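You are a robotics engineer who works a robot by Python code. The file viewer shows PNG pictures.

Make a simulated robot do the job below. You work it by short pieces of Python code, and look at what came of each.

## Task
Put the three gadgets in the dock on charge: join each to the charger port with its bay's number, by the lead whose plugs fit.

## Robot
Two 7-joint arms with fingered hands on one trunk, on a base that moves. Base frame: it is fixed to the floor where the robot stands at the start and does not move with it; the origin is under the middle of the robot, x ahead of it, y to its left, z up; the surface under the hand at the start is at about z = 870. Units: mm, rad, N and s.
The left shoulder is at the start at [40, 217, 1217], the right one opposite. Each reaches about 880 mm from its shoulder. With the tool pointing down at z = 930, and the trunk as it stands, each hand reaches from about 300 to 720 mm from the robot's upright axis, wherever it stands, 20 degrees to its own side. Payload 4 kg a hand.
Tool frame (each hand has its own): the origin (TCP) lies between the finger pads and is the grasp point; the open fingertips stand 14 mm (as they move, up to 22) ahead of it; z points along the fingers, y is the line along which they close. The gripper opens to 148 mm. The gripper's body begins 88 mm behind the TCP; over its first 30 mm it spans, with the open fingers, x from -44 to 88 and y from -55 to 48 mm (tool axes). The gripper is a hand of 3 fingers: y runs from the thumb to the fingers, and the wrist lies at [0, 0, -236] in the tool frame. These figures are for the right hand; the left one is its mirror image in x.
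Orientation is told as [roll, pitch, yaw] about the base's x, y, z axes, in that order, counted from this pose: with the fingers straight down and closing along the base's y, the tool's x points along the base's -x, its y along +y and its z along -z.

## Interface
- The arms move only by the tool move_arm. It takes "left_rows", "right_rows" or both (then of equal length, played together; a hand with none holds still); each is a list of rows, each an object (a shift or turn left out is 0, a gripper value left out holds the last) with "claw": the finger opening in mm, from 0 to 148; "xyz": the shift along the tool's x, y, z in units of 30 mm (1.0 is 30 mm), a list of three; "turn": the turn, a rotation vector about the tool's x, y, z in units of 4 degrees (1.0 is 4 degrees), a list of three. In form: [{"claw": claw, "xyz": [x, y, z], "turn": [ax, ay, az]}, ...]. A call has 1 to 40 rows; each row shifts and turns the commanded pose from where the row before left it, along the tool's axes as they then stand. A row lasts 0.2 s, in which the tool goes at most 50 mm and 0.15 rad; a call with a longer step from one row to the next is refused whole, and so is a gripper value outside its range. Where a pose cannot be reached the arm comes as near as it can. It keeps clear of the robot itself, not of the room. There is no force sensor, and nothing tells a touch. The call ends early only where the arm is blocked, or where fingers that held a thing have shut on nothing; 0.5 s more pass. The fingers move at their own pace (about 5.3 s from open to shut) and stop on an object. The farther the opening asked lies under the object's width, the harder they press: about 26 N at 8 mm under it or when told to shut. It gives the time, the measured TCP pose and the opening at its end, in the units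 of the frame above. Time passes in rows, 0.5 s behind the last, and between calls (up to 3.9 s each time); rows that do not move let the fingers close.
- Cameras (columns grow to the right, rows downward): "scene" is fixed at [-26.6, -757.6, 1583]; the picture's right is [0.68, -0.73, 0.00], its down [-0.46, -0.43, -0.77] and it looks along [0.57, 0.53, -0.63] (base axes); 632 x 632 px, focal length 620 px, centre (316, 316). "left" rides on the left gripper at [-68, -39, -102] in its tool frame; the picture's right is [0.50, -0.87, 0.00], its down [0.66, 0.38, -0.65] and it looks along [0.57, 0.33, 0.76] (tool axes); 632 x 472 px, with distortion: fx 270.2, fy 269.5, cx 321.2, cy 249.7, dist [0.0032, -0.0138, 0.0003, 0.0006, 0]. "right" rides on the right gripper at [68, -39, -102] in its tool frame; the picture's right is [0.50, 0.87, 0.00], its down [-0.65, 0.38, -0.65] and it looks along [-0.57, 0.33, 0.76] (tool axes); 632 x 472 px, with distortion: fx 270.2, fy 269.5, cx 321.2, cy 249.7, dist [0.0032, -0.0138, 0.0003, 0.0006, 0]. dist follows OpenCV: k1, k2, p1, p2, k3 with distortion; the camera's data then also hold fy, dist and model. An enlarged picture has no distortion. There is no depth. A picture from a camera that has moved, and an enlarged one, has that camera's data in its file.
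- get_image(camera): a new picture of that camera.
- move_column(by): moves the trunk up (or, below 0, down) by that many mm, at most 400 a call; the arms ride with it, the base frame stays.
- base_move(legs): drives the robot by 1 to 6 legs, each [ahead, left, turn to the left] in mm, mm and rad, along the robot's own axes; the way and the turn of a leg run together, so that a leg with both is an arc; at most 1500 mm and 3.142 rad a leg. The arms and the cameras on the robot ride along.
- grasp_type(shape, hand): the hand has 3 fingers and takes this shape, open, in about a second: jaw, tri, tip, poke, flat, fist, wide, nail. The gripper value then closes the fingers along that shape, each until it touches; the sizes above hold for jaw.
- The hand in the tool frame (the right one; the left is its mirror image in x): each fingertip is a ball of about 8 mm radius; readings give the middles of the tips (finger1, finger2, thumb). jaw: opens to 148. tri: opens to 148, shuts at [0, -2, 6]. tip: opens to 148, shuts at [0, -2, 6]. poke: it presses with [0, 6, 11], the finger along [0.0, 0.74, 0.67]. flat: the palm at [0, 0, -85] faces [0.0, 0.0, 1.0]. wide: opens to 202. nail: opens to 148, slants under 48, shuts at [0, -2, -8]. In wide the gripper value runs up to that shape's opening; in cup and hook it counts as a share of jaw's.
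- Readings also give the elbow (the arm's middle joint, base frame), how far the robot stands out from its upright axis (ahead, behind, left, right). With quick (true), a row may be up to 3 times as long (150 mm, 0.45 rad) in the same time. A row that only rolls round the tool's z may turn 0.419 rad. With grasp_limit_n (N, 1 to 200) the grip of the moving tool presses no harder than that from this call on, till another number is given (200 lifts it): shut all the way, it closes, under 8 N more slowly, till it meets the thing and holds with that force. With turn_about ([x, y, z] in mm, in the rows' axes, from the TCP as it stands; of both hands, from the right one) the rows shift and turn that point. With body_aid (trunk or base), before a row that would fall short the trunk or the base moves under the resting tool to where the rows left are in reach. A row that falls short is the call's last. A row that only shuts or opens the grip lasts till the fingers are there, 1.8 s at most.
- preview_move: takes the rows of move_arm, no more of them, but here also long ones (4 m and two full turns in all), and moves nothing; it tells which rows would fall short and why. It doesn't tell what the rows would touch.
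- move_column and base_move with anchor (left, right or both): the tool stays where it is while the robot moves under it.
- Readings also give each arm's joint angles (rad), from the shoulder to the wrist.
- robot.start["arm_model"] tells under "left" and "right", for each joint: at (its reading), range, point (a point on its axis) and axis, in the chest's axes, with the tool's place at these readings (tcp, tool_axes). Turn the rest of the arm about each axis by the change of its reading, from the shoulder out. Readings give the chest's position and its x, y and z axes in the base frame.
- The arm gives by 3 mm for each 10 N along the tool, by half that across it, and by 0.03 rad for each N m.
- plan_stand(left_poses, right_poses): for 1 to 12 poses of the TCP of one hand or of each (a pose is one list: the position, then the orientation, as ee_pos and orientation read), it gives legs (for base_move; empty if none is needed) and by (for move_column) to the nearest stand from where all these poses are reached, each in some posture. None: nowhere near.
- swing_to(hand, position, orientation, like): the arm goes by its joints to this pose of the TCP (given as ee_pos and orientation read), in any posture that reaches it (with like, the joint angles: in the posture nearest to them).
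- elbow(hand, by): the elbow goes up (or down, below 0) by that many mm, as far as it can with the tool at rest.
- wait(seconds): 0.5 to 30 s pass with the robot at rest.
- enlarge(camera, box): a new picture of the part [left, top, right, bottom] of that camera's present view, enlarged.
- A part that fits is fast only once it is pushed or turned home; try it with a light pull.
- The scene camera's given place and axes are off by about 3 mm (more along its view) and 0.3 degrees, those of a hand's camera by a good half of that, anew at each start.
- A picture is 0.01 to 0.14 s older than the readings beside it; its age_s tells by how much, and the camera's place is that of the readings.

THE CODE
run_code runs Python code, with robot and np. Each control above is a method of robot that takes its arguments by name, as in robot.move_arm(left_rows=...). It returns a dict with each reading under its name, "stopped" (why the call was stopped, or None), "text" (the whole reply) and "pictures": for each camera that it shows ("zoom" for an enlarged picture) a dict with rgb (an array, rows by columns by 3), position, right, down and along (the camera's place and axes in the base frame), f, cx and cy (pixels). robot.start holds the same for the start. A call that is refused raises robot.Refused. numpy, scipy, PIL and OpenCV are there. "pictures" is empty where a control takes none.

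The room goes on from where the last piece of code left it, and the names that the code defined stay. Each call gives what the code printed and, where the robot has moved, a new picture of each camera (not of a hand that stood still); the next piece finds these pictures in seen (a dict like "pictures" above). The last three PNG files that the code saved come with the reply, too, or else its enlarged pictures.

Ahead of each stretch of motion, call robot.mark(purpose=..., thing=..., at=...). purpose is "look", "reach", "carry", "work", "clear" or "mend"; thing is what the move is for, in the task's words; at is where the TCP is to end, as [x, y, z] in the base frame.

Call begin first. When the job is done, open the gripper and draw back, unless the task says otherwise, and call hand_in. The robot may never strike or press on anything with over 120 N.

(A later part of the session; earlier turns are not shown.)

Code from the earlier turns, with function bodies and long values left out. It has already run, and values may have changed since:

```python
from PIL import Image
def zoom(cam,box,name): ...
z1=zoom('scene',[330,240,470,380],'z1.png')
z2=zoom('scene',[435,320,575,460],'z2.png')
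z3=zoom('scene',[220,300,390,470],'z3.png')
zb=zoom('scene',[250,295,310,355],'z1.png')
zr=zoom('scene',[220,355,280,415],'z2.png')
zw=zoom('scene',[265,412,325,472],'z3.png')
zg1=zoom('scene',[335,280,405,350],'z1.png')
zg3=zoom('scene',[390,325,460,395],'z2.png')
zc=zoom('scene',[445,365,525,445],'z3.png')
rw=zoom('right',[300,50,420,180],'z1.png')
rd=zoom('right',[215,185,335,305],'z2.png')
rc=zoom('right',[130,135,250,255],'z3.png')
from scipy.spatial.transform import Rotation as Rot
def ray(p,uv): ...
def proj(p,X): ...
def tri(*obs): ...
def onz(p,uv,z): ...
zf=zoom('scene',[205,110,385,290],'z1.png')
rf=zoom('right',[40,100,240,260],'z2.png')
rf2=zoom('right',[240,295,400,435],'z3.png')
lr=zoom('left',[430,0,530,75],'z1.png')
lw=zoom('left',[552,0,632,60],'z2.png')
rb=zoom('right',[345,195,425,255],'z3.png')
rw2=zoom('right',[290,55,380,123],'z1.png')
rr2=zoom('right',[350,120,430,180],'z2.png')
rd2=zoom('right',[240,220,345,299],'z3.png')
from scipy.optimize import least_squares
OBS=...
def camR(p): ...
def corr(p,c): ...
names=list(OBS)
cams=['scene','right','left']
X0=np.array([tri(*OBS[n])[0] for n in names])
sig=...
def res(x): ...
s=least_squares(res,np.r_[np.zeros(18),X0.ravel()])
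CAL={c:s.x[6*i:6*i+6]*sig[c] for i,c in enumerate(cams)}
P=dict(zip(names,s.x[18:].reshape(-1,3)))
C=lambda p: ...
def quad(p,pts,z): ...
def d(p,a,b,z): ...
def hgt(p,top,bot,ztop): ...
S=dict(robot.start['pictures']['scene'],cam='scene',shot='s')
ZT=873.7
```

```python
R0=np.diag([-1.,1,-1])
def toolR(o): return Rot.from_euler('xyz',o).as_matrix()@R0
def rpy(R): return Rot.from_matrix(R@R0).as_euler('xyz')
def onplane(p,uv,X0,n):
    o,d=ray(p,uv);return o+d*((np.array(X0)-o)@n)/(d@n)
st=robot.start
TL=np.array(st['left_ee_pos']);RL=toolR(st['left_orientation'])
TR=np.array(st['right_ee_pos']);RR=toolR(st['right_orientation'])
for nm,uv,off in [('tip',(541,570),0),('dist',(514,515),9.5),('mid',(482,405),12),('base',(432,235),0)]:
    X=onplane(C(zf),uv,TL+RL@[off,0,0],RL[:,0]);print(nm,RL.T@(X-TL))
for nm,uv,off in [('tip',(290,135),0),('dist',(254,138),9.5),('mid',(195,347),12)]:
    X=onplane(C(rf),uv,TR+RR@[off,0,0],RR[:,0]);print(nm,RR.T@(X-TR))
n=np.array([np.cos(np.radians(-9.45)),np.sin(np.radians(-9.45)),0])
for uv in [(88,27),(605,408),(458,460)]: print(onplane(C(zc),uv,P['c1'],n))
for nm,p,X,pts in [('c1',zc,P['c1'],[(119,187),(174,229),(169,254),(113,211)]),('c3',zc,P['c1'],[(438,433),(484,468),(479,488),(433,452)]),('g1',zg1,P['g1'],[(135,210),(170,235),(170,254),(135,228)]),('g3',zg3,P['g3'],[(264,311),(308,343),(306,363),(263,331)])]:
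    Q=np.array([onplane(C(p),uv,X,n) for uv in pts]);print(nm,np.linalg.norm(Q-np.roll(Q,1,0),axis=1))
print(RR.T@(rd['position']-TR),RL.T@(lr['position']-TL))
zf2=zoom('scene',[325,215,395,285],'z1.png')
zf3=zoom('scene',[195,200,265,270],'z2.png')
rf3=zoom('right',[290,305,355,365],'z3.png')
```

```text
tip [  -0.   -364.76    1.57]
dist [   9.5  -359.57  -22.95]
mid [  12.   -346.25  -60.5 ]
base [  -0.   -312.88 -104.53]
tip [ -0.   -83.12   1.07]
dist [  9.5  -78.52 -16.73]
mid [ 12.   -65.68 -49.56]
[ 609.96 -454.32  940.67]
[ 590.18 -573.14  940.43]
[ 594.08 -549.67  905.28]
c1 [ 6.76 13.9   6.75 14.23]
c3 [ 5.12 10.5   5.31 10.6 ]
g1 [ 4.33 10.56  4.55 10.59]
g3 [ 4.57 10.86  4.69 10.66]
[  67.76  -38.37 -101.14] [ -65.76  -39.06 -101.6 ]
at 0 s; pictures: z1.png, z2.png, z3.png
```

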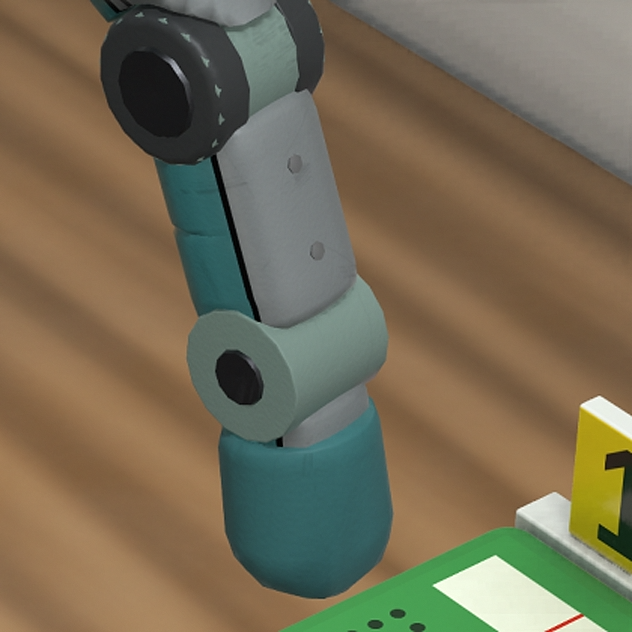

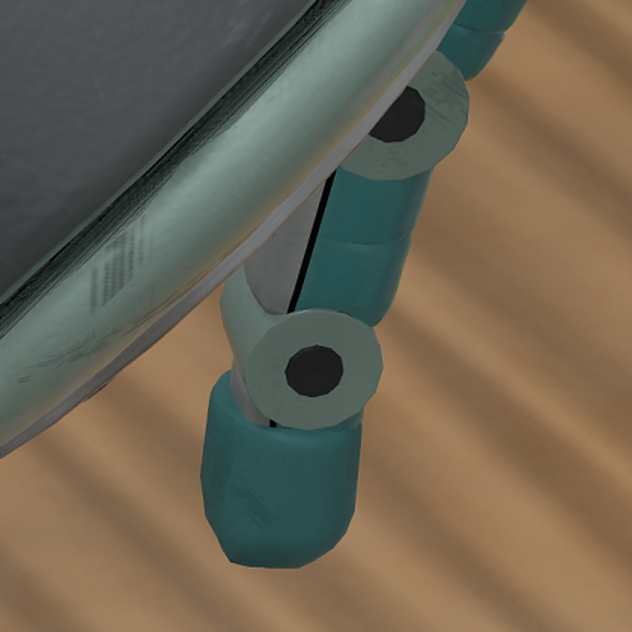

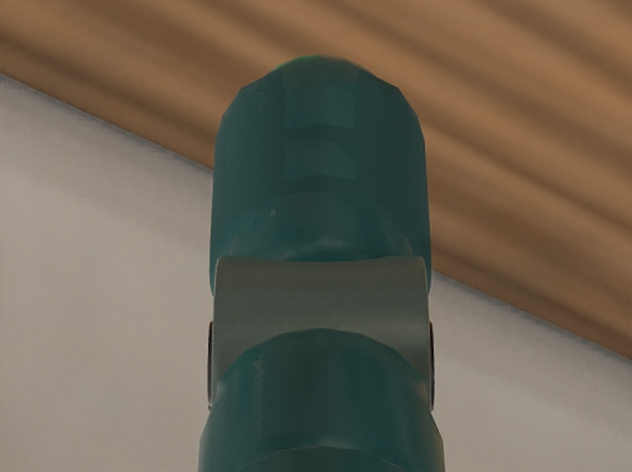

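```python
rf4=zoom('right',[460,100,632,260],'z1.png'); 
for p in (zf2,zf3): p['cam']='scene';p['shot']='s'
for p in (rf3,rf4): p['cam']='right';p['shot']='r0'
AM=st['arm_model']
def fk(side,q,chest=None,axes=None):
    m=AM[side];R=np.eye(3);t=np.zeros(3);pts=[]
    for i in range(7):
        p=np.array(m['point'][i]);a=np.array(m['axis'][i]);a=a/np.linalg.norm(a)
        pts.append(R@p+t)
        Ri=Rot.from_rotvec(a*(q[i]-m['at'][i])).as_matrix()
        t=R@(p-Ri@p)+t;R=R@Ri
    T=R@np.array(m['tcp'])+t;RT=R@np.array(m['tool_axes']).T
    c=np.array(st['chest position']) if chest is None else np.array(chest)
    A=np.array(st['chest axes']).T if axes is None else np.array(axes).T
    return c+A@T,A@RT,[c+A@p for p in pts]
for sd in ('left','right'):
    T,R,pts=fk(sd,st[sd+'_joint angles']);print(T,rpy(R),pts[3],pts[5], np.linalg.norm(pts[3]-pts[1]),np.linalg.norm(pts[5]-pts[3]))
def ik(side,T,R,q0,chest=None,axes=None,w=0.5):
    def f(q):
        t,r,_=fk(side,q,chest,axes)
        return np.r_[t-T,300*Rot.from_matrix(r@R.T).as_rotvec(),w*(q-q0)]
    s=least_squares(f,np.array(q0,float));return s.x,np.linalg.norm(s.fun[:6])
def Rz(a): return Rot.from_euler('z',a,degrees=True).as_matrix()
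def Ry(a): return Rot.from_euler('y',a,degrees=True).as_matrix()
def Rx(a): return Rot.from_euler('x',a,degrees=True).as_matrix()
def graspR(head,tilt,rear='thumb'):
    return Rz(head)@Ry(tilt)@Rz(-90 if rear=='thumb' else 30)@R0
poses=[('wS',[402,-326,890],126),('g1',[622,-213,920],-9.5),('wA',[368,-356,890],126),('c1',[578,-470,915],-9.5),('rB',[432,-190,890],138),('g2',[608,-294,915],-9.5),('rA',[403,-222,890],138),('c2',[572,-508,915],-9.5),('b1',[570,-120,890],-78),('g3',[595,-384,915],-9.5),('b2',[527,-130,890],-78),('c3',[567,-545,915],-9.5)]
for rear in ('thumb','f1'):
  for dy in (0,-120):
    print(rear,dy);q=np.array(st['right_joint angles']);ch=np.array(st['chest position'])+[0,dy,0]
    Tp=TR+[0,dy,0];hp=90 if rear=='thumb' else -30
    for nm,T,h in poses:
        for s_ in np.linspace(0,1,6)[1:]:
            q,e=ik('right',Tp+(np.array(T)-Tp)*s_,graspR(hp+(h-hp)*s_,10,rear),q,ch)
        Tp=np.array(T,float);hp=h
        print(nm,q,round(e,1),fk('right',q,ch)[2][3].round())
```

```text
[ 447.71  -15.4  1165.31] [-0. -0.  0.] [ 381.01  250.62 1346.65] [ 447.06  -15.31 1401.02] 366.4591345259021 279.35264557510254
[ 379.8  -352.17 1231.05] [ 0.   -0.01 -0.  ] [ 133.5  -485.05 1448.  ] [ 378.58 -352.2  1466.76] 366.50295825148356 279.4000091373633
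thumb 0
wS [-1.12  2.29  0.57  2.18 -2.19  1.15  1.96] 0.0 [ 279. -481. 1303.]
g1 [-1.51  2.88  0.98  0.7  -1.5   1.7   3.11] 0.0 [ 400. -285. 1222.]
wA [-1.04  2.17  0.46  2.27 -2.27  1.16  1.94] 0.0 [ 242. -510. 1303.]
c1 [-1.53  2.55  0.84  0.51 -1.45  1.75  2.58] 0.0 [ 357. -401. 1210.]
rB [-1.25  2.64  0.77  2.11 -2.12  1.17  2.03] 0.0 [ 361. -373. 1301.]
g2 [-1.5   2.72  0.98  0.79 -1.54  1.67  3.05] 0.0 [ 384. -344. 1225.]
rA [-1.22  2.55  0.71  2.23 -2.22  1.17  2.07] 0.0 [ 342. -405. 1304.]
c2 [-1.63  2.6   0.91  0.19 -1.54  1.9   2.31] 2.4 [ 363. -385. 1178.]
b1 [-1.55  2.72  1.2   1.31 -1.67  1.32  4.93] 0.0 [ 385. -340. 1213.]
g3 [-1.52  2.59  1.    0.72 -1.6   1.72  2.85] 0.0 [ 365. -386. 1218.]
b2 [-1.56  2.61  1.24  1.54 -1.79  1.32  5.09] 0.0 [ 370. -377. 1211.]
c3 [-1.64  2.54  1.01  0.19 -1.64  1.88  2.27] 13.1 [ 354. -402. 1178.]
thumb -120
wS [-1.23  2.62  0.73  2.2  -2.16  1.19  2.29] 0.0 [ 355. -502. 1306.]
g1 [-1.56  3.13  1.04  0.54 -1.54  1.77  3.2 ] 0.0 [ 406. -316. 1207.]
wA [-1.2   2.52  0.67  2.33 -2.28  1.22  2.34] 0.0 [ 336. -534. 1305.]
c1 [-1.45  2.56  0.95  0.96 -1.55  1.61  3.07] 0.0 [ 358. -518. 1239.]
rB [-1.3   2.95  0.89  1.97 -2.02  1.22  2.15] 0.0 [ 395. -383. 1294.]
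g2 [-1.51  2.89  1.04  0.83 -1.55  1.66  3.28] 0.0 [ 400. -403. 1225.]
rA [-1.28  2.88  0.85  2.12 -2.11  1.2   2.26] 0.0 [ 389. -409. 1301.]
c2 [-1.45  2.51  0.93  0.93 -1.55  1.62  2.98] 0.0 [ 349. -533. 1237.]
b1 [-1.54  3.01  1.15  1.15 -1.58  1.28  5.05] 0.0 [ 406. -359. 1215.]
g3 [-1.47  2.71  0.99  0.94 -1.54  1.62  3.2 ] 0.0 [ 382. -468. 1235.]
b2 [-1.53  2.91  1.17  1.41 -1.69  1.24  5.26] 0.0 [ 402. -395. 1221.]
c3 [-1.46  2.47  0.94  0.86 -1.57  1.66  2.87] 0.0 [ 341. -545. 1232.]
f1 0
wS [-1.07  2.35  0.47  2.18 -2.15  1.04 -0.07] 0.0 [ 287. -466. 1322.]
g1 [-1.48  2.9   0.87  0.7  -1.39  1.66  1.01] 0.0 [ 401. -281. 1229.]
wA [-0.99  2.24  0.36  2.27 -2.24  1.05 -0.08] 0.0 [ 253. -496. 1322.]
c1 [-1.51  2.57  0.74  0.51 -1.35  1.72  0.48] 0.0 [ 358. -398. 1213.]
rB [-1.21  2.68  0.7   2.11 -2.09  1.08 -0.02] 0.0 [ 362. -361. 1315.]
g2 [-1.47  2.73  0.89  0.79 -1.44  1.63  0.95] 0.0 [ 385. -340. 1232.]
rA [-1.18  2.59  0.65  2.23 -2.19  1.1   0.03] 0.0 [ 345. -393. 1317.]
c2 [-1.63  2.6   0.84  0.19 -1.47  1.89  0.21] 2.4 [ 363. -385. 1178.]
b1 [-1.49  2.75  1.08  1.31 -1.55  1.24  2.84] 0.0 [ 387. -333. 1230.]
g3 [-1.49  2.61  0.92  0.72 -1.52  1.69  0.76] 0.0 [ 367. -383. 1223.]
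b2 [-1.48  2.64  1.11  1.54 -1.67  1.21  3.01] 0.0 [ 373. -369. 1232.]
c3 [-1.64  2.54  0.93  0.19 -1.55  1.87  0.17] 13.1 [ 354. -402. 1178.]
f1 -120
wS [-1.17  2.67  0.64  2.2  -2.12  1.08  0.26] 0.0 [ 357. -485. 1324.]
g1 [-1.54  3.14  0.94  0.54 -1.42  1.73  1.1 ] 0.0 [ 406. -313. 1212.]
wA [-1.16  2.57  0.6   2.33 -2.25  1.13  0.31] 0.0 [ 340. -519. 1321.]
c1 [-1.42  2.58  0.86  0.96 -1.46  1.57  0.97] 0.0 [ 360. -513. 1247.]
rB [-1.27  2.98  0.84  1.97 -1.97  1.14  0.09] 0.0 [ 394. -373. 1306.]
g2 [-1.48  2.9   0.96  0.83 -1.46  1.61  1.18] 0.0 [ 401. -399. 1232.]
rA [-1.24  2.91  0.8   2.12 -2.07  1.13  0.2 ] 0.0 [ 388. -398. 1313.]
c2 [-1.42  2.53  0.85  0.93 -1.47  1.59  0.88] 0.0 [ 351. -529. 1244.]
b1 [-1.49  3.03  1.04  1.15 -1.44  1.2   2.95] 0.0 [ 406. -351. 1231.]
g3 [-1.44  2.72  0.91  0.94 -1.45  1.57  1.1 ] 0.0 [ 383. -463. 1243.]
b2 [-1.45  2.94  1.04  1.41 -1.53  1.12  3.17] 0.0 [ 403. -383. 1244.]
c3 [-1.43  2.49  0.84  0.86 -1.47  1.61  0.78] 0.0 [ 344. -541. 1239.]
at 0 s; pictures: z1.png
```

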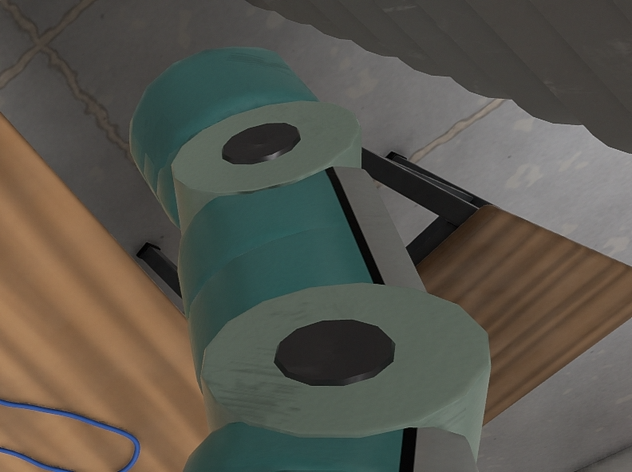

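```python
def ikb(side,T,R,q0,chest=None,axes=None,w=0.5,wl=3.0):
    rg=np.array(AM[side]['range'])
    def f(q):
        t,r,_=fk(side,q,chest,axes)
        m=np.minimum(q-rg[:,0],rg[:,1]-q)
        return np.r_[t-T,300*Rot.from_matrix(r@R.T).as_rotvec(),w*(q-q0),wl*np.clip(0.35-m,0,None)]
    s=least_squares(f,np.clip(np.array(q0,float),rg[:,0]+1e-3,rg[:,1]-1e-3),bounds=(rg[:,0],rg[:,1]));return s.x,np.linalg.norm(s.fun[:6])
def segd(a,b,c,d):
    u=np.linspace(0,1,60)[:,None];A=a+(b-a)*u;B=c+(d-c)*u
    return np.linalg.norm(A[:,None]-B[None],axis=2).min()
for (dx,dy,tn) in [(0,0,0.35),(0,-40,0.45),(0,0,0.55)]:
    print(dx,dy,tn);q=np.array(st['right_joint angles']);Z=Rz(np.degrees(tn));ch=Z@np.array(st['chest position'])+[dx,dy,0];ax=(Z@np.array(st['chest axes']).T).T
    Tp=Z@TR+[dx,dy,0];hp=-30+np.degrees(tn)
    for nm,T,h in poses:
        for s_ in np.linspace(0,1,5)[1:]:
            q,e=ikb('right',Tp+(np.array(T)-Tp)*s_,graspR(hp+(h-hp)*s_,10,'f1'),q,ch,ax)
        Tp=np.array(T,float);hp=h;pts=fk('right',q,ch,ax)[2]
        print(nm,q,round(e,1),pts[3].round(),'sight',round(min(segd(pts[1],pts[3],S['position'],Tp),segd(pts[5],pts[3],S['position'],Tp))))
r=robot.plan_stand(right_poses=[list(map(float,T))+rpy(graspR(h,10,'f1')).tolist() for nm,T,h in poses]);print(r['text'])
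```

```text
0 0 0.35
wS [-0.45  1.9  -0.22  2.4  -2.39  1.19 -0.05] 0.0 [ 302. -491. 1304.] sight 132
g1 [-1.15  2.45  0.39  1.27 -1.07  1.23  1.28] 0.0 [ 447. -305. 1309.] sight 182
wA [-0.43  2.11 -0.54  2.46 -2.53  0.83  0.29] 0.0 [ 313. -458. 1365.] sight 157
c1 [-1.02  2.11  0.07  1.06 -1.04  1.32  0.69] 0.0 [ 385. -423. 1291.] sight 179
rB [-1.02  2.34  0.35  2.38 -2.32  1.06  0.27] 0.0 [ 423. -347. 1331.] sight 175
g2 [-1.09  2.32  0.28  1.29 -1.08  1.21  1.15] 0.0 [ 427. -352. 1310.] sight 190
rA [-0.95  2.27  0.22  2.48 -2.45  1.07  0.32] 0.0 [ 406. -375. 1333.] sight 170
c2 [-1.06  2.05  0.11  0.95 -1.09  1.4   0.57] 0.0 [ 377. -436. 1275.] sight 174
b1 [-1.07  2.57  0.26  1.69 -0.86  0.6   2.86] 0.0 [ 447. -273. 1341.] sight 171
g3 [-1.03  2.24  0.1   1.21 -0.99  1.22  0.91] 0.0 [ 408. -385. 1309.] sight 189
b2 [-0.99  2.57  0.16  1.87 -0.91  0.45  3.  ] 1.3 [ 437. -278. 1360.] sight 167
c3 [-1.14  2.06  0.04  0.79 -0.95  1.45  0.39] 0.0 [ 381. -434. 1262.] sight 175
0 -40 0.45
wS [-0.41  1.89 -0.31  2.49 -2.47  1.23  0.12] 0.0 [ 344. -502. 1304.] sight 144
g1 [-1.09  2.37  0.37  1.39 -1.12  1.18  1.42] 0.0 [ 465. -330. 1316.] sight 167
wA [-0.43  2.1  -0.59  2.51 -2.59  0.86  0.43] 10.6 [ 355. -468. 1362.] sight 156
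c1 [-0.76  1.93  0.02  1.26 -1.32  1.35  0.91] 0.0 [ 378. -477. 1290.] sight 157
rB [-1.02  2.35  0.35  2.43 -2.35  1.09  0.41] 0.0 [ 456. -342. 1330.] sight 175
g2 [-0.99  2.26  0.19  1.42 -1.09  1.14  1.29] 0.0 [ 444. -375. 1322.] sight 182
rA [-0.97  2.3   0.21  2.51 -2.46  1.08  0.47] 6.5 [ 446. -363. 1333.] sight 172
c2 [-0.73  1.83  0.09  1.18 -1.48  1.47  0.81] 0.0 [ 361. -498. 1268.] sight 141
b1 [-1.02  2.57  0.17  1.76 -0.8   0.51  2.95] 0.0 [ 466. -271. 1353.] sight 171
g3 [-0.88  2.14  0.02  1.37 -1.09  1.17  1.08] 0.0 [ 417. -421. 1319.] sight 187
b2 [-0.96  2.57  0.08  1.92 -0.79  0.37  3.  ] 7.5 [ 458. -278. 1369.] sight 168
c3 [-0.74  1.9  -0.12  1.06 -1.21  1.38  0.64] 0.0 [ 371. -486. 1281.] sight 166
0 0 0.55
wS [ 0.05  2.01 -0.99  2.47 -2.5   0.94  0.18] 0.0 [ 334. -450. 1349.] sight 163
g1 [-0.92  2.19  0.17  1.46 -1.15  1.15  1.38] 0.0 [ 463. -316. 1323.] sight 189
wA [ 0.23  2.06 -1.29  2.51 -2.62  0.87  0.2 ] 0.0 [ 301. -464. 1359.] sight 157
c1 [ 0.44  1.65 -0.83  1.18 -1.82  1.69  0.76] 0.0 [ 352. -467. 1231.] sight 126
rB [ 0.75  1.44 -1.13  2.51 -2.66  1.89 -0.34] 0.0 [ 387. -437. 1170.] sight 76
g2 [ 0.77  1.38 -0.81  1.45 -2.26  2.02  1.11] 0.0 [ 399. -425. 1166.] sight 36
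rA [ 0.6   1.57 -1.07  2.51 -2.58  1.7  -0.31] 18.9 [ 361. -461. 1203.] sight 93
c2 [ 0.82  1.64 -1.19  1.06 -1.85  1.74  0.62] 0.0 [ 347. -471. 1223.] sight 134
b1 [ 0.5   1.08 -0.43  1.85 -2.52  2.06  2.74] 0.0 [ 408. -375. 1070.] sight 26
g3 [ 0.32  1.52 -0.48  1.35 -2.1   1.89  0.95] 0.0 [ 368. -456. 1194.] sight 74
b2 [ 0.29  1.08 -0.22  2.02 -2.59  2.14  2.76] 0.0 [ 382. -393. 1054.] sight 31
c3 [-0.68  1.46  0.59  0.91 -2.24  1.98  0.38] 0.0 [ 342. -473. 1182.] sight 129
legs: [[75.0, -225.0, 0.0], [0.0, 0.0, 0.262]]
by: 100.0
at 0 s; pictures: scene
```

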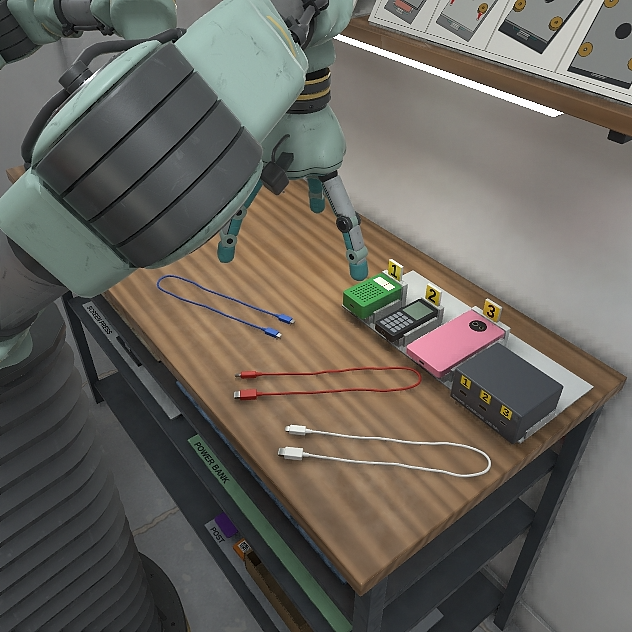

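```python
def graspR(head,tilt,rear='f2',roll=0):
    return Rz(head)@Ry(tilt)@Rx(roll)@Rz({'thumb':-90,'f1':30,'f2':150}[rear])@R0
print(graspR(0,0)@np.array([-71,41,0]),graspR(0,0)@np.array([68,-39,-102]))
LOG=[]
def show(r,side='right'):
    global last
    last=r;LOG.append({k:v for k,v in r.items() if k!='pictures'})
    print('stopped',r['stopped'],'t',r['clock'])
    for k in ('ee_pos','orientation','opening','fingertips','joint angles','elbow'): print(' ',k,np.array(r[side+'_'+k]).tolist())
robot.mark(purpose='reach',thing="white lead's small plug",at=[402,-326,890])
r=robot.base_move(legs=[[-10,0,0.35]])
print(r['text']);show(r)
```

```text
[-81.99  -0.01   0.  ] [ 78.39  -0.23 102.  ]
clock: 1.7
left_ee_pos: [420.2, 138.2, 1161.7]
left_orientation: [0.004, 0.002, 0.352]
left_opening: 147.6
left_shape: jaw
left_fingertips: [[-71.1, 40.9, 6.8], [71.7, 40.5, 6.1], [-0.1, -81.9, 5.8]]
left_joint angles: [1.927, 0.173, -1.47, 1.557, -1.965, 2.149, -0.885]
left_elbow: [262.3, 366.5, 1347.7]
right_ee_pos: [473.8, -203.2, 1227.4]
right_orientation: [0.004, -0.002, 0.351]
right_opening: 147.7
right_shape: jaw
right_fingertips: [[71.4, 40.8, 5.8], [-71.5, 40.5, 6.5], [0.9, -82.3, 5.3]]
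right_joint angles: [-0.283, 2.271, 0.581, 1.841, -1.487, 1.904, 1.539]
right_elbow: [281.6, -411.3, 1446.0]
trunk travel left (down, up): [-387.0, 118.0]
robot x, y, heading: [-9.7, 1.0, 0.353]
stands out: [547.0, 276.0, 308.0, 570.0]
chest position: [-3.5, -1.9, 1215.8]
chest axes: [[0.9384, 0.3456, -0.004], [-0.3456, 0.9384, 0.0021], [0.0045, -0.0006, 1.0]]
stopped None t 1.7
  ee_pos [473.8, -203.2, 1227.4]
  orientation [0.004, -0.002, 0.351]
  opening 147.7
  fingertips [[71.4, 40.8, 5.8], [-71.5, 40.5, 6.5], [0.9, -82.3, 5.3]]
  joint angles [-0.283, 2.271, 0.581, 1.841, -1.487, 1.904, 1.539]
  elbow [281.6, -411.3, 1446.0]
at 2 s; pictures: scene, right, left
```

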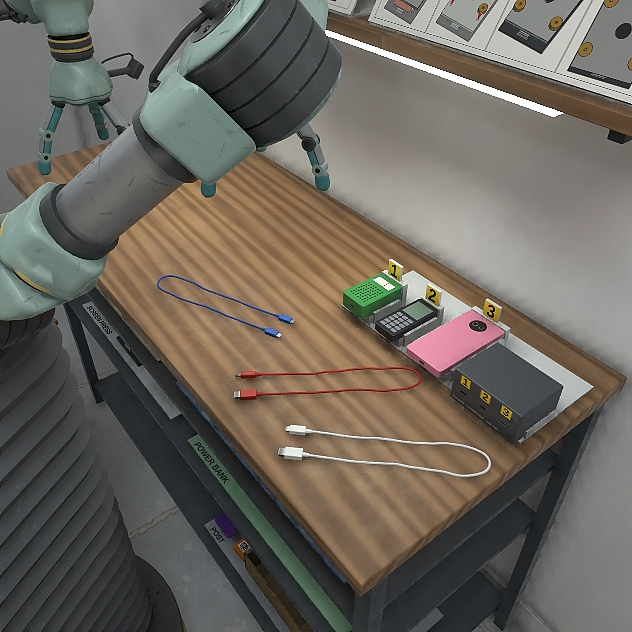

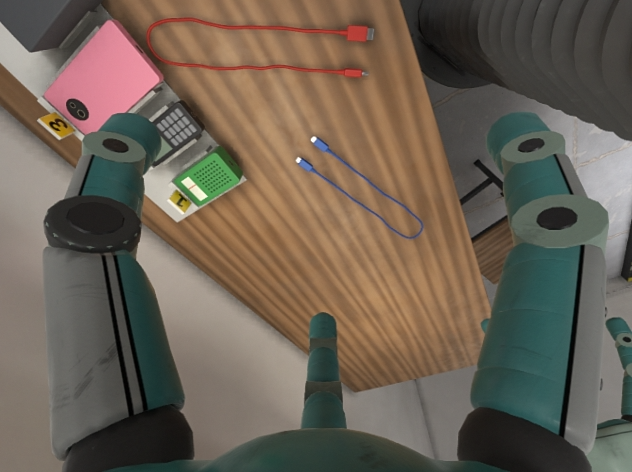

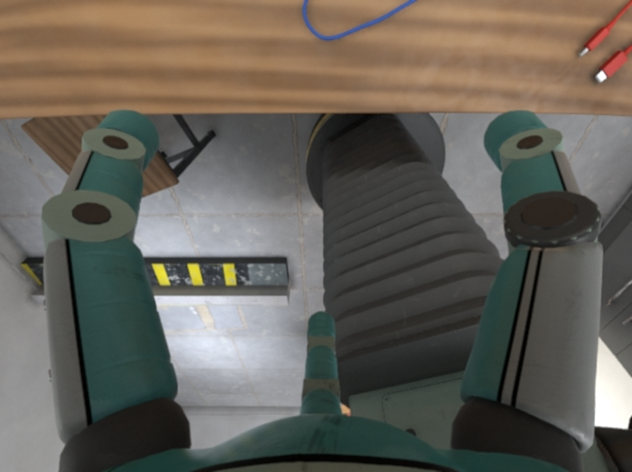

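```python
def pose(r,side='right'): return np.array(r[side+'_ee_pos'],float),toolR(r[side+'_orientation'])
for sd in ('right','left'):
    T,R=pose(r,sd);T0,R0_=pose(st,sd)
    print(sd,R.T@(seen[sd]['position']-T),R0_.T@(st['pictures'][sd]['position']-T0),np.degrees(Rot.from_matrix((R.T@camR(seen[sd]))@(R0_.T@camR(st['pictures'][sd])).T).as_rotvec()))
SHOT={'scene':'s','right':'r1','left':'l1'}
def zoom(cam,box,name=None):
    rr=robot.enlarge(camera=cam,box=[int(round(b)) for b in box])
    p=rr['pictures']['zoom'];p['cam']=cam;p['shot']=SHOT[cam]
    if cam!='scene': p['T'],p['R']=pose(last,cam)
    if name: Image.fromarray(p['rgb']).save(name)
    return p
r1a=zoom('right',[150,125,255,204],'z1.png')
r1b=zoom('right',[300,15,400,90],'z2.png')
r1c=zoom('right',[278,125,358,185],'z3.png')
```

```text
right [  67.4   -37.34 -103.39] [  67.76  -38.37 -101.14] [0.11 0.26 0.02]
left [ -68.19  -40.47 -104.2 ] [ -65.76  -39.06 -101.6 ] [ 0.11  0.1  -0.06]
at 2 s; pictures: z1.png, z2.png, z3.png
```

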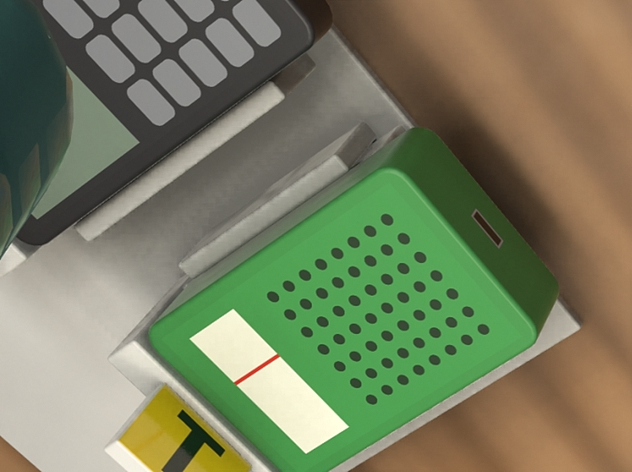

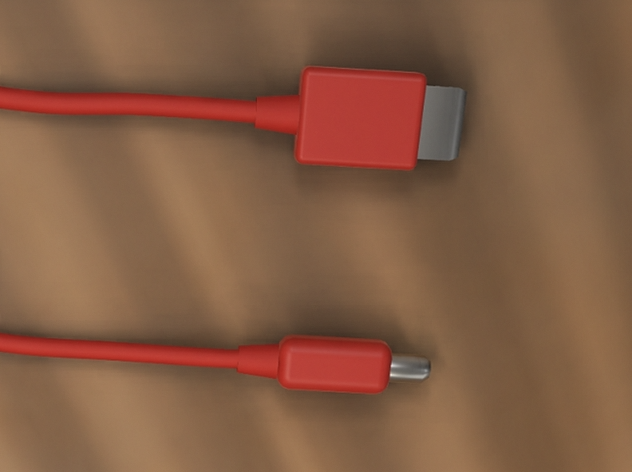

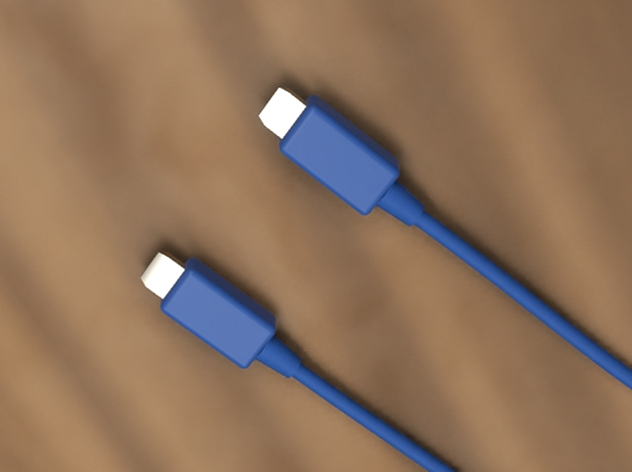

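```python
s1a=zoom('scene',[25,95,135,205],'z1.png')
l1a=zoom('left',[20,100,230,258],'z2.png')
l1b=zoom('left',[532,15,632,90],'z3.png')
```

```text
at 2 s; pictures: z1.png, z2.png, z3.png
```

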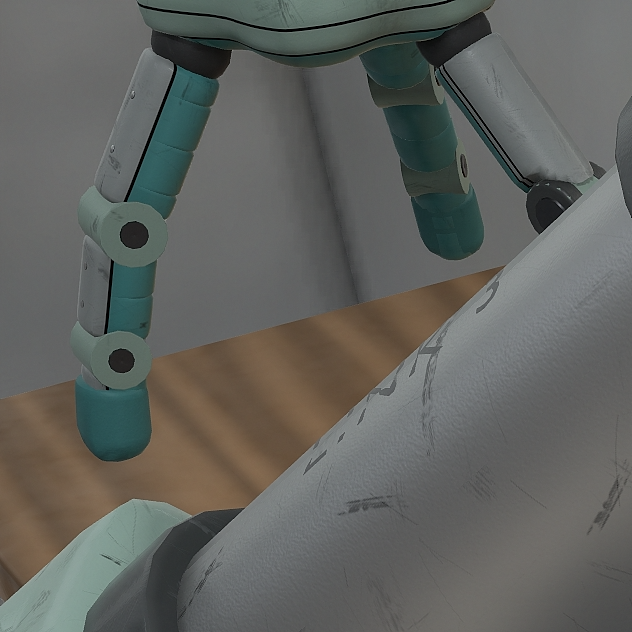

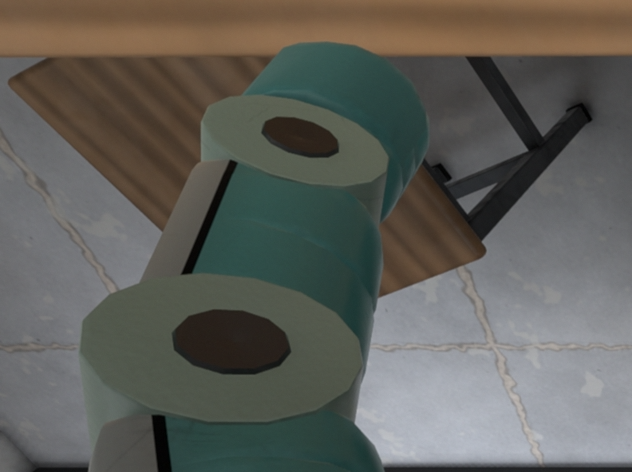

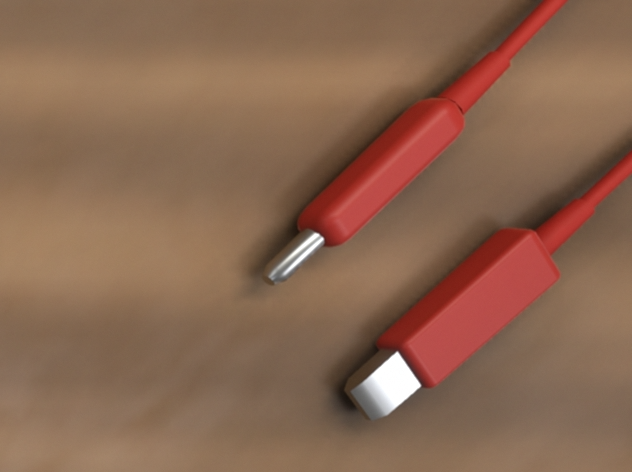

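```python
def add(p,**kw):
    for k,v in kw.items(): OBS.setdefault(k,[]).append((p,v))
add(r1a,g1=(487.5,229),dotA=(483,329),dotB=(387,219.5),dotC=(273,297),dotD=(371.5,399.5),plateC=(580,327))
add(r1b,rA_rel=(257,112),rB_rel=(239,360),rA_b1=(418,159),rA_b2=(426,86),rB_tip=(431,368))
add(r1c,b1_rel=(296,369),b2_rel=(419,216),b1_b1=(163,299),b1_b2=(185,269),b2_b1=(282,138),b2_b2=(306,106))
add(s1a,Lf1d=(121.5,360.5),Lf1m=(134,234));add(l1a,Lf1d=(300,136),Lf1m=(231,340))
add(zf2,Rtd=(236,379),Rtm=(152,96));add(rf,Rtd=(253,137),Rtm=(195,345))
add(zf3,Rf1d=(314,371));add(rf4,Rf1d=(261,143))
def BA(verbose=True,extra=None):
    global CAL,P
    names=[n for n in OBS if len({p['shot'] for p,_ in OBS[n]})>1]
    X0=np.array([tri(*[(C(p),uv) for p,uv in OBS[n]])[0] for n in names])
    pics={}
    for i,n in enumerate(names):
        for p,uv in OBS[n]:
            e=pics.setdefault(id(p),[p,[],[]]);e[1].append(i);e[2].append(uv)
    for e in pics.values():
        dist=np.linalg.norm(X0[e[1]]-e[0]['position'],axis=1)
        e.append(np.hypot(0.8,0.12*e[0]['f']/dist)[:,None])
    def res(x):
        Cc={c:x[6*i:6*i+6]*sig[c] for i,c in enumerate(cams)}
        XX=x[18:].reshape(-1,3);X=dict(zip(names,XX));r=[x[:18]]
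        for p,ii,uv,sg in pics.values(): r.append(((proj(corr(p,Cc[p['cam']]),XX[ii])-uv)/sg).ravel())
        z=lambda a:X[a][2]
        r.append(np.array([z('dotA')-z('dotB'),z('dotA')-z('dotC'),z('dotA')-z('dotD'),z('c1')-z('c2'),z('wA_rel')-z('rA_rel'),
          (z('wA_b1')+z('wA_b2')-z('rA_b1')-z('rA_b2'))/2,z('b1_rel')-z('b2_rel')])/0.3)
        return np.concatenate(r)
    s=least_squares(res,np.r_[np.concatenate([CAL[c]/sig[c] for c in cams]),X0.ravel()],loss='soft_l1',f_scale=2.5)
    CAL={c:s.x[6*i:6*i+6]*sig[c] for i,c in enumerate(cams)}
    P=dict(zip(names,s.x[18:].reshape(-1,3)))
    print(round(s.cost,1),len(s.fun),{c:np.r_[v[:3],np.degrees(v[3:])] for c,v in CAL.items()})
    sd=np.sqrt(np.diag(np.linalg.inv(s.jac.T@s.jac)))[18:].reshape(-1,3)
    for i,n in enumerate(names):
        if verbose is True or (verbose and n in verbose): print(n,P[n],sd[i],[round(float(np.linalg.norm(proj(C(p),P[n])-uv)),1) for p,uv in OBS[n]])
BA()
```

```text
637.4 213 {'scene': array([ 4.9 ,  0.48,  2.56, -0.11,  0.12, -0.67]), 'right': array([-2.14, -3.31, 18.05,  0.1 , -0.26, -0.7 ]), 'left': array([  6.52,   6.46, -11.38,  -0.05,  -2.27,  -2.63])}
g1 [ 662.61 -212.56  888.64] [2.55 1.91 3.04] [0.1, 0.7, 0.6]
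g2 [ 649.26 -294.82  882.46] [2.76 1.93 3.11] [0.1, 0.1]
g3 [ 635.5  -386.59  882.13] [2.88 1.94 3.06] [0.1, 0.1]
c1 [ 621.02 -474.83  885.7 ] [2.93 1.99 2.93] [0.1, 0.1]
c2 [ 615.27 -512.81  885.69] [3.01 2.04 2.93] [0.1, 0.2]
lab1 [ 621.67 -474.66  908.38] [2.93 2.   2.93] [0.2, 0.3]
lab2 [ 615.59 -512.71  908.88] [2.98 2.04 2.9 ] [0.3, 0.5]
dotA [ 678.17 -196.75  904.07] [2.52 1.95 3.  ] [0.9, 0.3, 1.1]
dotB [ 672.68 -232.69  904.08] [2.57 1.93 3.  ] [0.4, 0.8, 1.0]
dotC [ 715.13 -239.22  904.17] [2.77 2.06 3.01] [1.0, 0.4, 1.5]
dotD [ 720.65 -203.27  904.02] [2.73 2.09 3.02] [0.7, 0.7, 1.2]
plateC [ 684.41 -170.67  853.97] [2.67 2.   3.18] [0.7, 0.3, 1.1]
wA_rel [ 387.65 -369.6   855.87] [1.96 1.36 3.04] [0.7, 0.5]
wS_rel [ 422.45 -341.83  855.33] [2.01 1.39 3.06] [0.6, 0.6]
rA_rel [ 423.8  -231.8   855.69] [1.77 1.25 3.05] [2.4, 1.3, 1.7, 2.8]
rB_rel [ 454.05 -198.47  855.18] [1.81 1.31 3.05] [0.3, 1.0, 2.2, 2.7]
rA_b1 [ 401.28 -202.84  857.19] [1.64 1.17 3.06] [3.7, 1.6, 6.8, 0.3]
rA_b2 [ 393.12 -212.11  857.55] [1.62 1.15 3.06] [2.2, 0.9, 9.3, 0.6]
wA_b1 [ 371.66 -337.09  858.06] [1.83 1.27 3.06] [0.9, 0.7, 0.1]
wA_b2 [ 361.66 -344.17  857.75] [1.81 1.26 3.07] [0.9, 1.1, 0.9]
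wS_b1 [ 406.05 -312.54  857.  ] [1.89 1.3  3.05] [3.0, 1.2, 2.5]
wS_b2 [ 399.32 -317.34  856.94] [1.88 1.29 3.05] [2.3, 0.7, 1.3]
rB_tip [ 420.39 -168.03  854.82] [1.64 1.21 3.08] [2.7, 3.1, 5.5, 2.7]
b1_rel [ 576.7 -101.9  854.2] [2.16 1.74 3.17] [0.8, 0.4, 0.5]
b2_rel [ 533.18 -111.8   854.33] [1.98 1.58 3.16] [0.0, 1.3, 0.9]
b1_b1 [ 588.98 -133.9   855.1 ] [2.23 1.73 3.16] [0.5, 0.1, 0.6]
b1_b2 [ 580.35 -136.13  855.5 ] [2.2  1.71 3.15] [1.2, 2.1, 1.2]
b2_b1 [ 545.09 -144.07  855.45] [2.07 1.59 3.13] [0.7, 0.4, 0.8]
b2_b2 [ 536.8  -146.08  855.71] [2.04 1.57 3.13] [2.0, 1.6, 1.3]
Lf1d [ 416.25  327.23 1077.22] [1.65 2.97 3.18] [3.8, 142.1]
Lf1m [ 422.25  307.61 1124.36] [1.58 3.01 3.  ] [0.2, 0.2]
Rtd [ 383.41 -430.99 1230.95] [1.71 1.5  2.38] [0.4, 0.3]
Rtm [ 381.95 -418.3  1262.84] [1.68 1.49 2.36] [0.7, 0.5]
Rf1d [ 318.79 -319.71 1229.66] [1.3  1.29 2.42] [1.7, 1.1]
at 2 s; pictures: none, as the robot has not moved
```

```python
del OBS['Lf1d'],OBS['Lf1m']
CAL={c:np.zeros(6) for c in cams}
BA()
for k in ('Rtd','Rtm','Rf1d'): print(k,RR.T@(P[k]-TR))
```

```text
29.8 205 {'scene': array([-0.53, -3.57, -2.65,  0.21,  0.19,  0.07]), 'right': array([-0.82, -0.23,  2.49, -0.05, -0.21,  0.08]), 'left': array([-0.53,  0.89,  1.74, -0.13,  0.01, -0.08])}
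g1 [ 649.95 -217.54  910.55] [1.58 1.09 1.77] [0.4, 0.4, 0.1]
g2 [ 636.33 -298.19  903.49] [1.73 1.23 1.89] [0.1, 0.1]
g3 [ 622.04 -388.3   902.17] [1.71 1.31 1.85] [0.1, 0.1]
c1 [ 607.16 -474.98  904.63] [1.62 1.41 1.7 ] [0.2, 0.3]
c2 [ 600.89 -512.37  904.57] [1.63 1.47 1.69] [0.2, 0.3]
lab1 [ 607.72 -475.08  927.09] [1.64 1.4  1.72] [0.2, 0.2]
lab2 [ 601.4  -512.48  927.21] [1.63 1.46 1.69] [0.3, 0.4]
dotA [ 665.55 -202.24  925.63] [1.57 1.09 1.73] [0.4, 0.2, 0.4]
dotB [ 659.67 -237.55  925.55] [1.58 1.11 1.73] [0.4, 0.4, 0.2]
dotC [ 701.14 -244.42  925.6 ] [1.7  1.17 1.74] [0.2, 0.3, 0.1]
dotD [ 706.99 -209.15  925.64] [1.71 1.15 1.75] [0.3, 0.5, 0.3]
plateC [ 671.25 -176.56  877.32] [1.7  1.1  1.87] [0.4, 0.4, 0.4]
wA_rel [ 378.23 -369.08  877.25] [1.02 0.99 1.69] [0.4, 0.4]
wS_rel [ 412.85 -341.96  876.55] [1.09 0.99 1.74] [0.7, 0.7]
rA_rel [ 415.44 -233.38  877.3 ] [1.02 0.8  1.68] [1.1, 0.8, 1.2, 1.4]
rB_rel [ 445.17 -200.97  877.7 ] [1.07 0.79 1.7 ] [1.4, 0.1, 0.7, 0.5]
rA_b1 [ 393.75 -204.98  879.34] [0.95 0.73 1.7 ] [1.5, 1.0, 0.5, 0.1]
rA_b2 [ 385.51 -213.92  879.63] [0.94 0.74 1.7 ] [0.7, 0.4, 1.6, 1.4]
wA_b1 [ 362.92 -336.88  879.52] [0.97 0.92 1.69] [0.5, 0.4, 0.2]
wA_b2 [ 353.   -343.91  879.43] [0.95 0.92 1.69] [0.4, 0.4, 0.1]
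wS_b1 [ 396.94 -312.55  877.98] [1.02 0.91 1.67] [0.8, 0.9, 0.3]
wS_b2 [ 390.25 -317.31  878.01] [1.01 0.91 1.67] [0.1, 0.6, 0.3]
rB_tip [ 412.77 -171.38  878.07] [0.99 0.72 1.73] [1.2, 1.2, 1.5, 1.4]
b1_rel [ 566.46 -107.82  878.09] [1.39 0.9  1.8 ] [1.2, 0.6, 1.3]
b2_rel [ 523.72 -117.07  878.16] [1.27 0.84 1.8 ] [1.2, 1.4, 1.1]
b1_b1 [ 578.19 -139.41  878.73] [1.42 0.94 1.82] [0.1, 0.2, 0.1]
b1_b2 [ 569.74 -141.48  879.04] [1.4  0.93 1.82] [0.8, 1.8, 0.7]
b2_b1 [ 535.2  -148.78  878.74] [1.3  0.88 1.78] [0.2, 0.3, 0.2]
b2_b2 [ 527.08 -150.65  878.93] [1.28 0.87 1.78] [1.2, 1.6, 0.6]
Rtd [ 374.64 -433.06 1245.19] [0.98 1.04 1.32] [0.6, 0.4]
Rtm [ 373.46 -420.84 1276.73] [0.99 1.02 1.32] [0.9, 0.6]
Rf1d [ 311.89 -322.86 1245.41] [0.8  0.88 1.33] [0.2, 0.1]
Rtd [  9.18 -78.45 -16.17]
Rtm [ 10.37 -66.21 -47.7 ]
Rf1d [ 72.04  31.68 -16.28]
at 2 s; pictures: none, as the robot has not moved
```

```python
from scipy.interpolate import PchipInterpolator
# camera mount in the tool frame, averaged over the readings
MNT={'right':[],'left':[]}
def notemount(r,pics):
    for sd in ('right','left'):
        if sd in pics:
            T,R=pose(r,sd);MNT[sd].append((R.T@(pics[sd]['position']-T),R.T@camR(pics[sd])))
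def mount(sd): return np.mean([m[0] for m in MNT[sd]],0),Rot.from_matrix(np.array([m[1] for m in MNT[sd]])).mean().as_matrix()
def handpose(p,sd='right'):
    t,Rm=mount(sd);R=camR(p)@Rm.T;return p['position']-R@t,R
notemount(st,st['pictures']);notemount(last,{'right':r1a,'left':l1a})
CMD={'right':handpose(r1a),'left':handpose(l1a,'left')}
def htr(R):
    return Rot.from_matrix(R@(Rz(150)@R0).T).as_euler('ZYX',degrees=True)
def torows(side,poses,claw=None):
    T,R=CMD[side];rows=[]
    for i,(T2,R2) in enumerate(poses):
        row={'xyz':(R.T@(T2-T)/30).tolist(),'turn':(np.degrees(Rot.from_matrix(R.T@R2).as_rotvec())/4).tolist()}
        c=claw[i] if isinstance(claw,(list,np.ndarray)) else claw
        if c is not None: row['claw']=float(c)
        rows.append(row);T,R=T2,R2
    return rows
def ease(n,k=4):
    v=np.minimum(np.minimum(np.arange(1,n+1),np.arange(n,0,-1))/k,1.0);return np.cumsum(v)/v.sum()
def path(way,vmax=32,wmax=0.125,h0=None,k=4):
    # way: list of [x,y,z,heading,tilt,roll] for the right hand
    T,R=CMD['right'];a=htr(R)
    if h0 is not None: a[0]+=360*round((h0-a[0])/360)
    W=np.array([np.r_[T,a]]+[np.array(w,float) for w in way])
    cost=lambda A:np.maximum(np.linalg.norm(np.diff(A[:,:3],axis=0),axis=1)/vmax,np.radians(np.linalg.norm(np.diff(A[:,3:],axis=0),axis=1))/wmax)
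    u=np.r_[0,np.cumsum(np.sqrt(cost(W)+1e-6))];D=PchipInterpolator(u,W)(np.linspace(0,u[-1],600))
    s=np.r_[0,np.cumsum(cost(D)+1e-9)];n=1
    while np.minimum(np.minimum(np.arange(1,n+1),np.arange(n,0,-1))/k,1.0).sum()<s[-1]: n+=1
    Q=np.stack([np.interp(ease(n,k)*s[-1],s,D[:,j]) for j in range(6)],1)
    return [(q[:3],graspR(q[3],q[4],roll=q[5])) for q in Q]
def line(side,T2,R2,n):
    T,R=CMD[side];w=Rot.from_matrix(R.T@R2).as_rotvec()
    return [(T+(T2-T)*s,R@Rot.from_rotvec(w*s).as_matrix()) for s in ease(n)]
def hv(h): return np.array([np.cos(np.radians(h)),np.sin(np.radians(h)),0])
print(htr(CMD['right'][1]))
pr=path([[425,-320,1010,95,8,0],[409,-336,928,125.5,11,0]],h0=-130)
RLv=Rz(-72)@Ry(-22)@Rz(-150)@R0;TLv=np.array([480,180,1140])-RLv@mount('left')[0]
pl=line('left',TLv,RLv,22);pl+= [pl[-1]]*(len(pr)-len(pl))
print(len(pr),TLv)
print(robot.preview_move(right_rows=torows('right',pr,34),left_rows=torows('left',pl))['text'])
```

```text
[-129.9     0.07   -0.16]
39 [ 513.32   74.36 1073.77]
every row is in reach
left fingertips at the last pose, as now bent (base frame): [[433.0, 87.0, 1054.0], [535.0, 1.0, 1100.0], [568.0, 131.0, 1054.0]]
right fingertips at the last pose, as now bent (base frame): [[443.0, -261.0, 916.0], [455.0, -400.0, 939.0], [327.0, -343.0, 916.0]]
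at 2 s; pictures: scene
```

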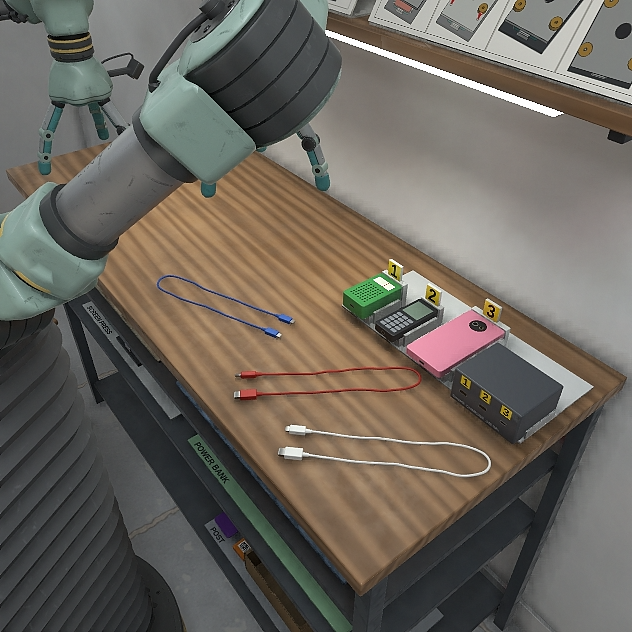

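```python
NS={'right':1,'left':1};HP={}
def go(pr=None,claw=None,pl=None,**kw):
    args=dict(kw)
    if pr is not None: args['right_rows']=torows('right',pr,claw)
    if pl is not None: args['left_rows']=torows('left',pl)
    r=robot.move_arm(**args)
    if pr is not None: CMD['right']=pr[-1]
    if pl is not None: CMD['left']=pl[-1]
    show(r)
    pics=dict(r['pictures'])
    for sd in ('right','left'):
        NS[sd]+=1;SHOT[sd]=sd[0]+str(NS[sd])
    if 'right' not in pics: pics['right']=robot.get_image(camera='right')['pictures']['right']
    notemount(r,pics);HP['right']=handpose(pics['right']);HP['pic']=pics['right']
    print(' cmd',CMD['right'][0],htr(CMD['right'][1]),'cam-based',HP['right'][0],htr(HP['right'][1]))
    if r['stopped']: print(r['text'])
    return r
robot.mark(purpose='reach',thing="white lead's small plug",at=[409,-336,889])
r=go(pr,34,pl);print(r['text'])
```

```text
stopped None t 10.9
  ee_pos [408.4, -333.9, 929.3]
  orientation [0.096, -0.163, -1.48]
  opening 33.5
  fingertips [[21.0, 12.8, 5.2], [-22.1, 11.9, 6.0], [-0.7, -24.9, 5.7]]
  joint angles [-0.106, 1.847, -0.349, 2.403, -2.293, 1.381, -2.36]
  elbow [261.1, -512.4, 1299.6]
 cmd [ 409. -336.  928.] [125.5  11.    0. ] cam-based [ 407.1  -334.92  929.06] [125.56  10.8    0.  ]
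clock: 10.9
left_ee_pos: [512.2, 74.9, 1074.2]
left_orientation: [0.2, 0.328, 2.445]
left_opening: 147.6
left_shape: jaw
left_fingertips: [[-71.1, 40.9, 6.8], [71.7, 40.5, 6.1], [-0.1, -81.9, 5.8]]
left_joint angles: [1.456, 0.072, -1.108, 1.389, -2.307, 1.995, 1.107]
left_elbow: [298.3, 343.9, 1188.2]
right_ee_pos: [408.4, -333.9, 929.3]
right_orientation: [0.096, -0.163, -1.48]
right_opening: 33.5
right_shape: jaw
right_fingertips: [[21.0, 12.8, 5.2], [-22.1, 11.9, 6.0], [-0.7, -24.9, 5.7]]
right_joint angles: [-0.106, 1.847, -0.349, 2.403, -2.293, 1.381, -2.36]
right_elbow: [261.1, -512.4, 1299.6]
left joints allow a turn about the tool's z of: [4.189, -2.094]
right joints allow a turn about the tool's z of: [5.585, -1.745]
trunk travel left (down, up): [-387.0, 118.0]
robot x, y, heading: [-9.7, 1.0, 0.353]
stands out: [600.0, 276.0, 286.0, 651.0]
chest position: [-3.9, -1.9, 1215.7]
chest axes: [[0.9385, 0.3451, -0.0037], [-0.3451, 0.9385, 0.002], [0.0042, -0.0006, 1.0]]
at 11 s; pictures: scene, right, left
```

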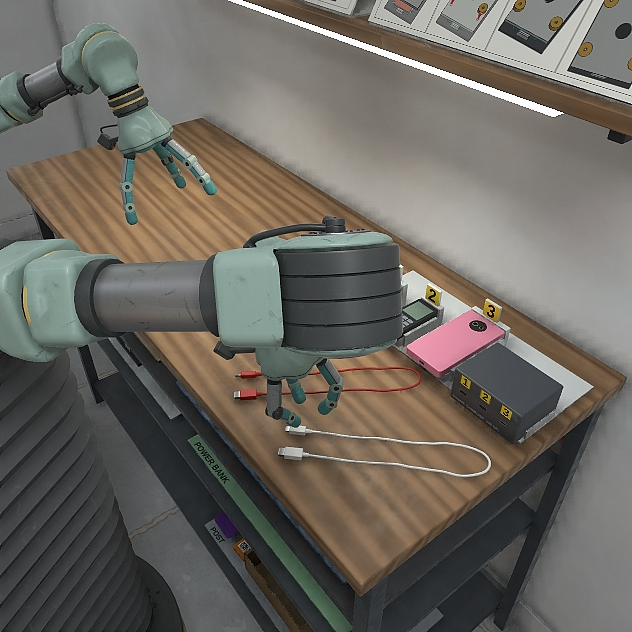

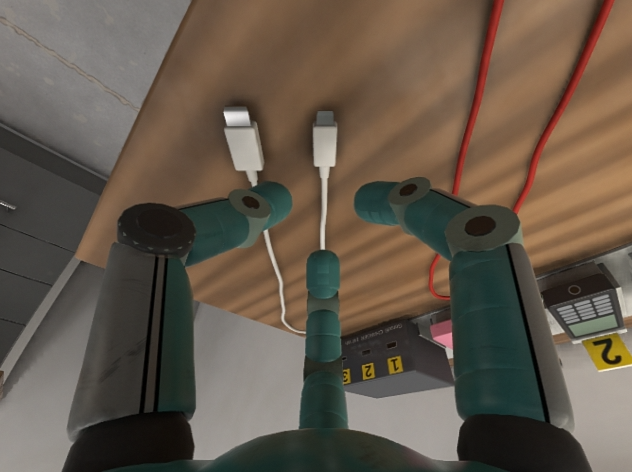

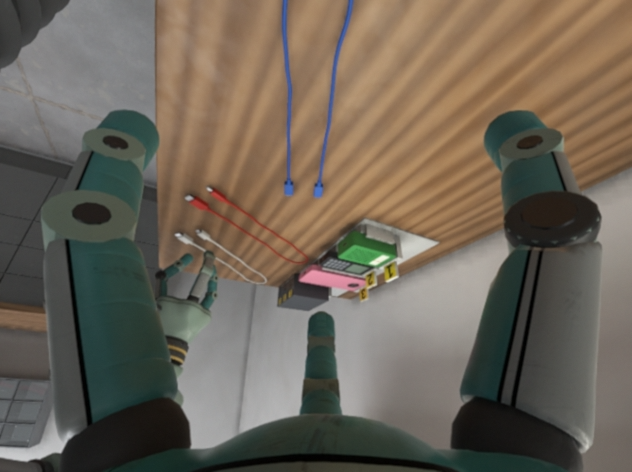

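```python
r2a=zoom('right',[215,90,350,191],'z1.png')
r2b=zoom('right',[335,315,425,382],'z2.png')
r2c=zoom('right',[535,262,632,335],'z3.png')
```

```text
at 11 s; pictures: z1.png, z2.png, z3.png
```

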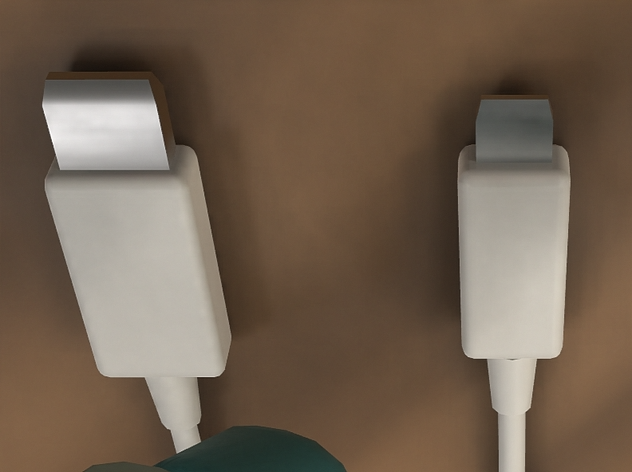

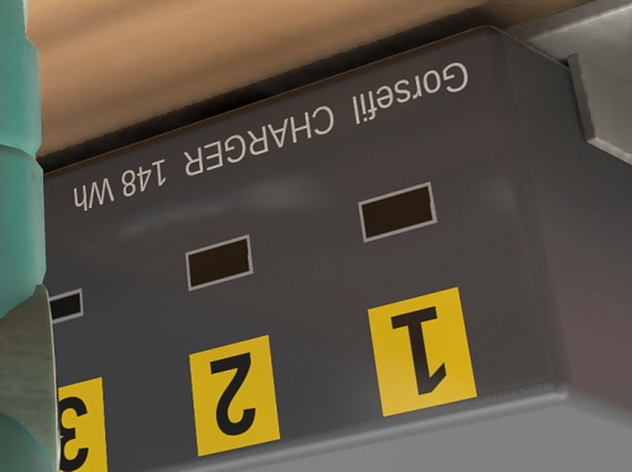

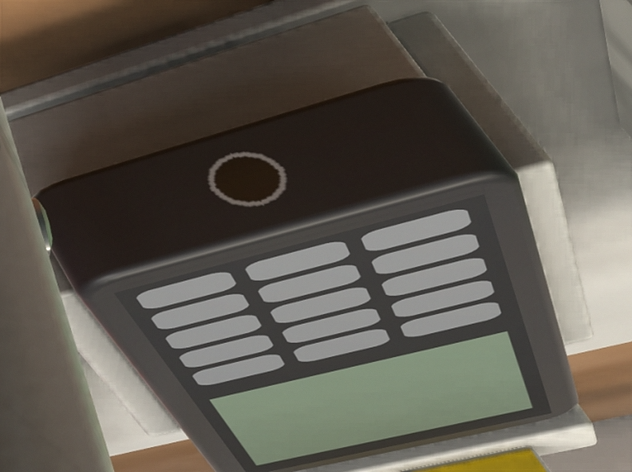

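```python
l2a=zoom('left',[272,225,382,307],'z1.png')
l2b=zoom('left',[148,180,258,300],'z2.png')
s2a=zoom('scene',[255,345,355,445],'z3.png')
```

```text
at 11 s; pictures: z1.png, z2.png, z3.png
```

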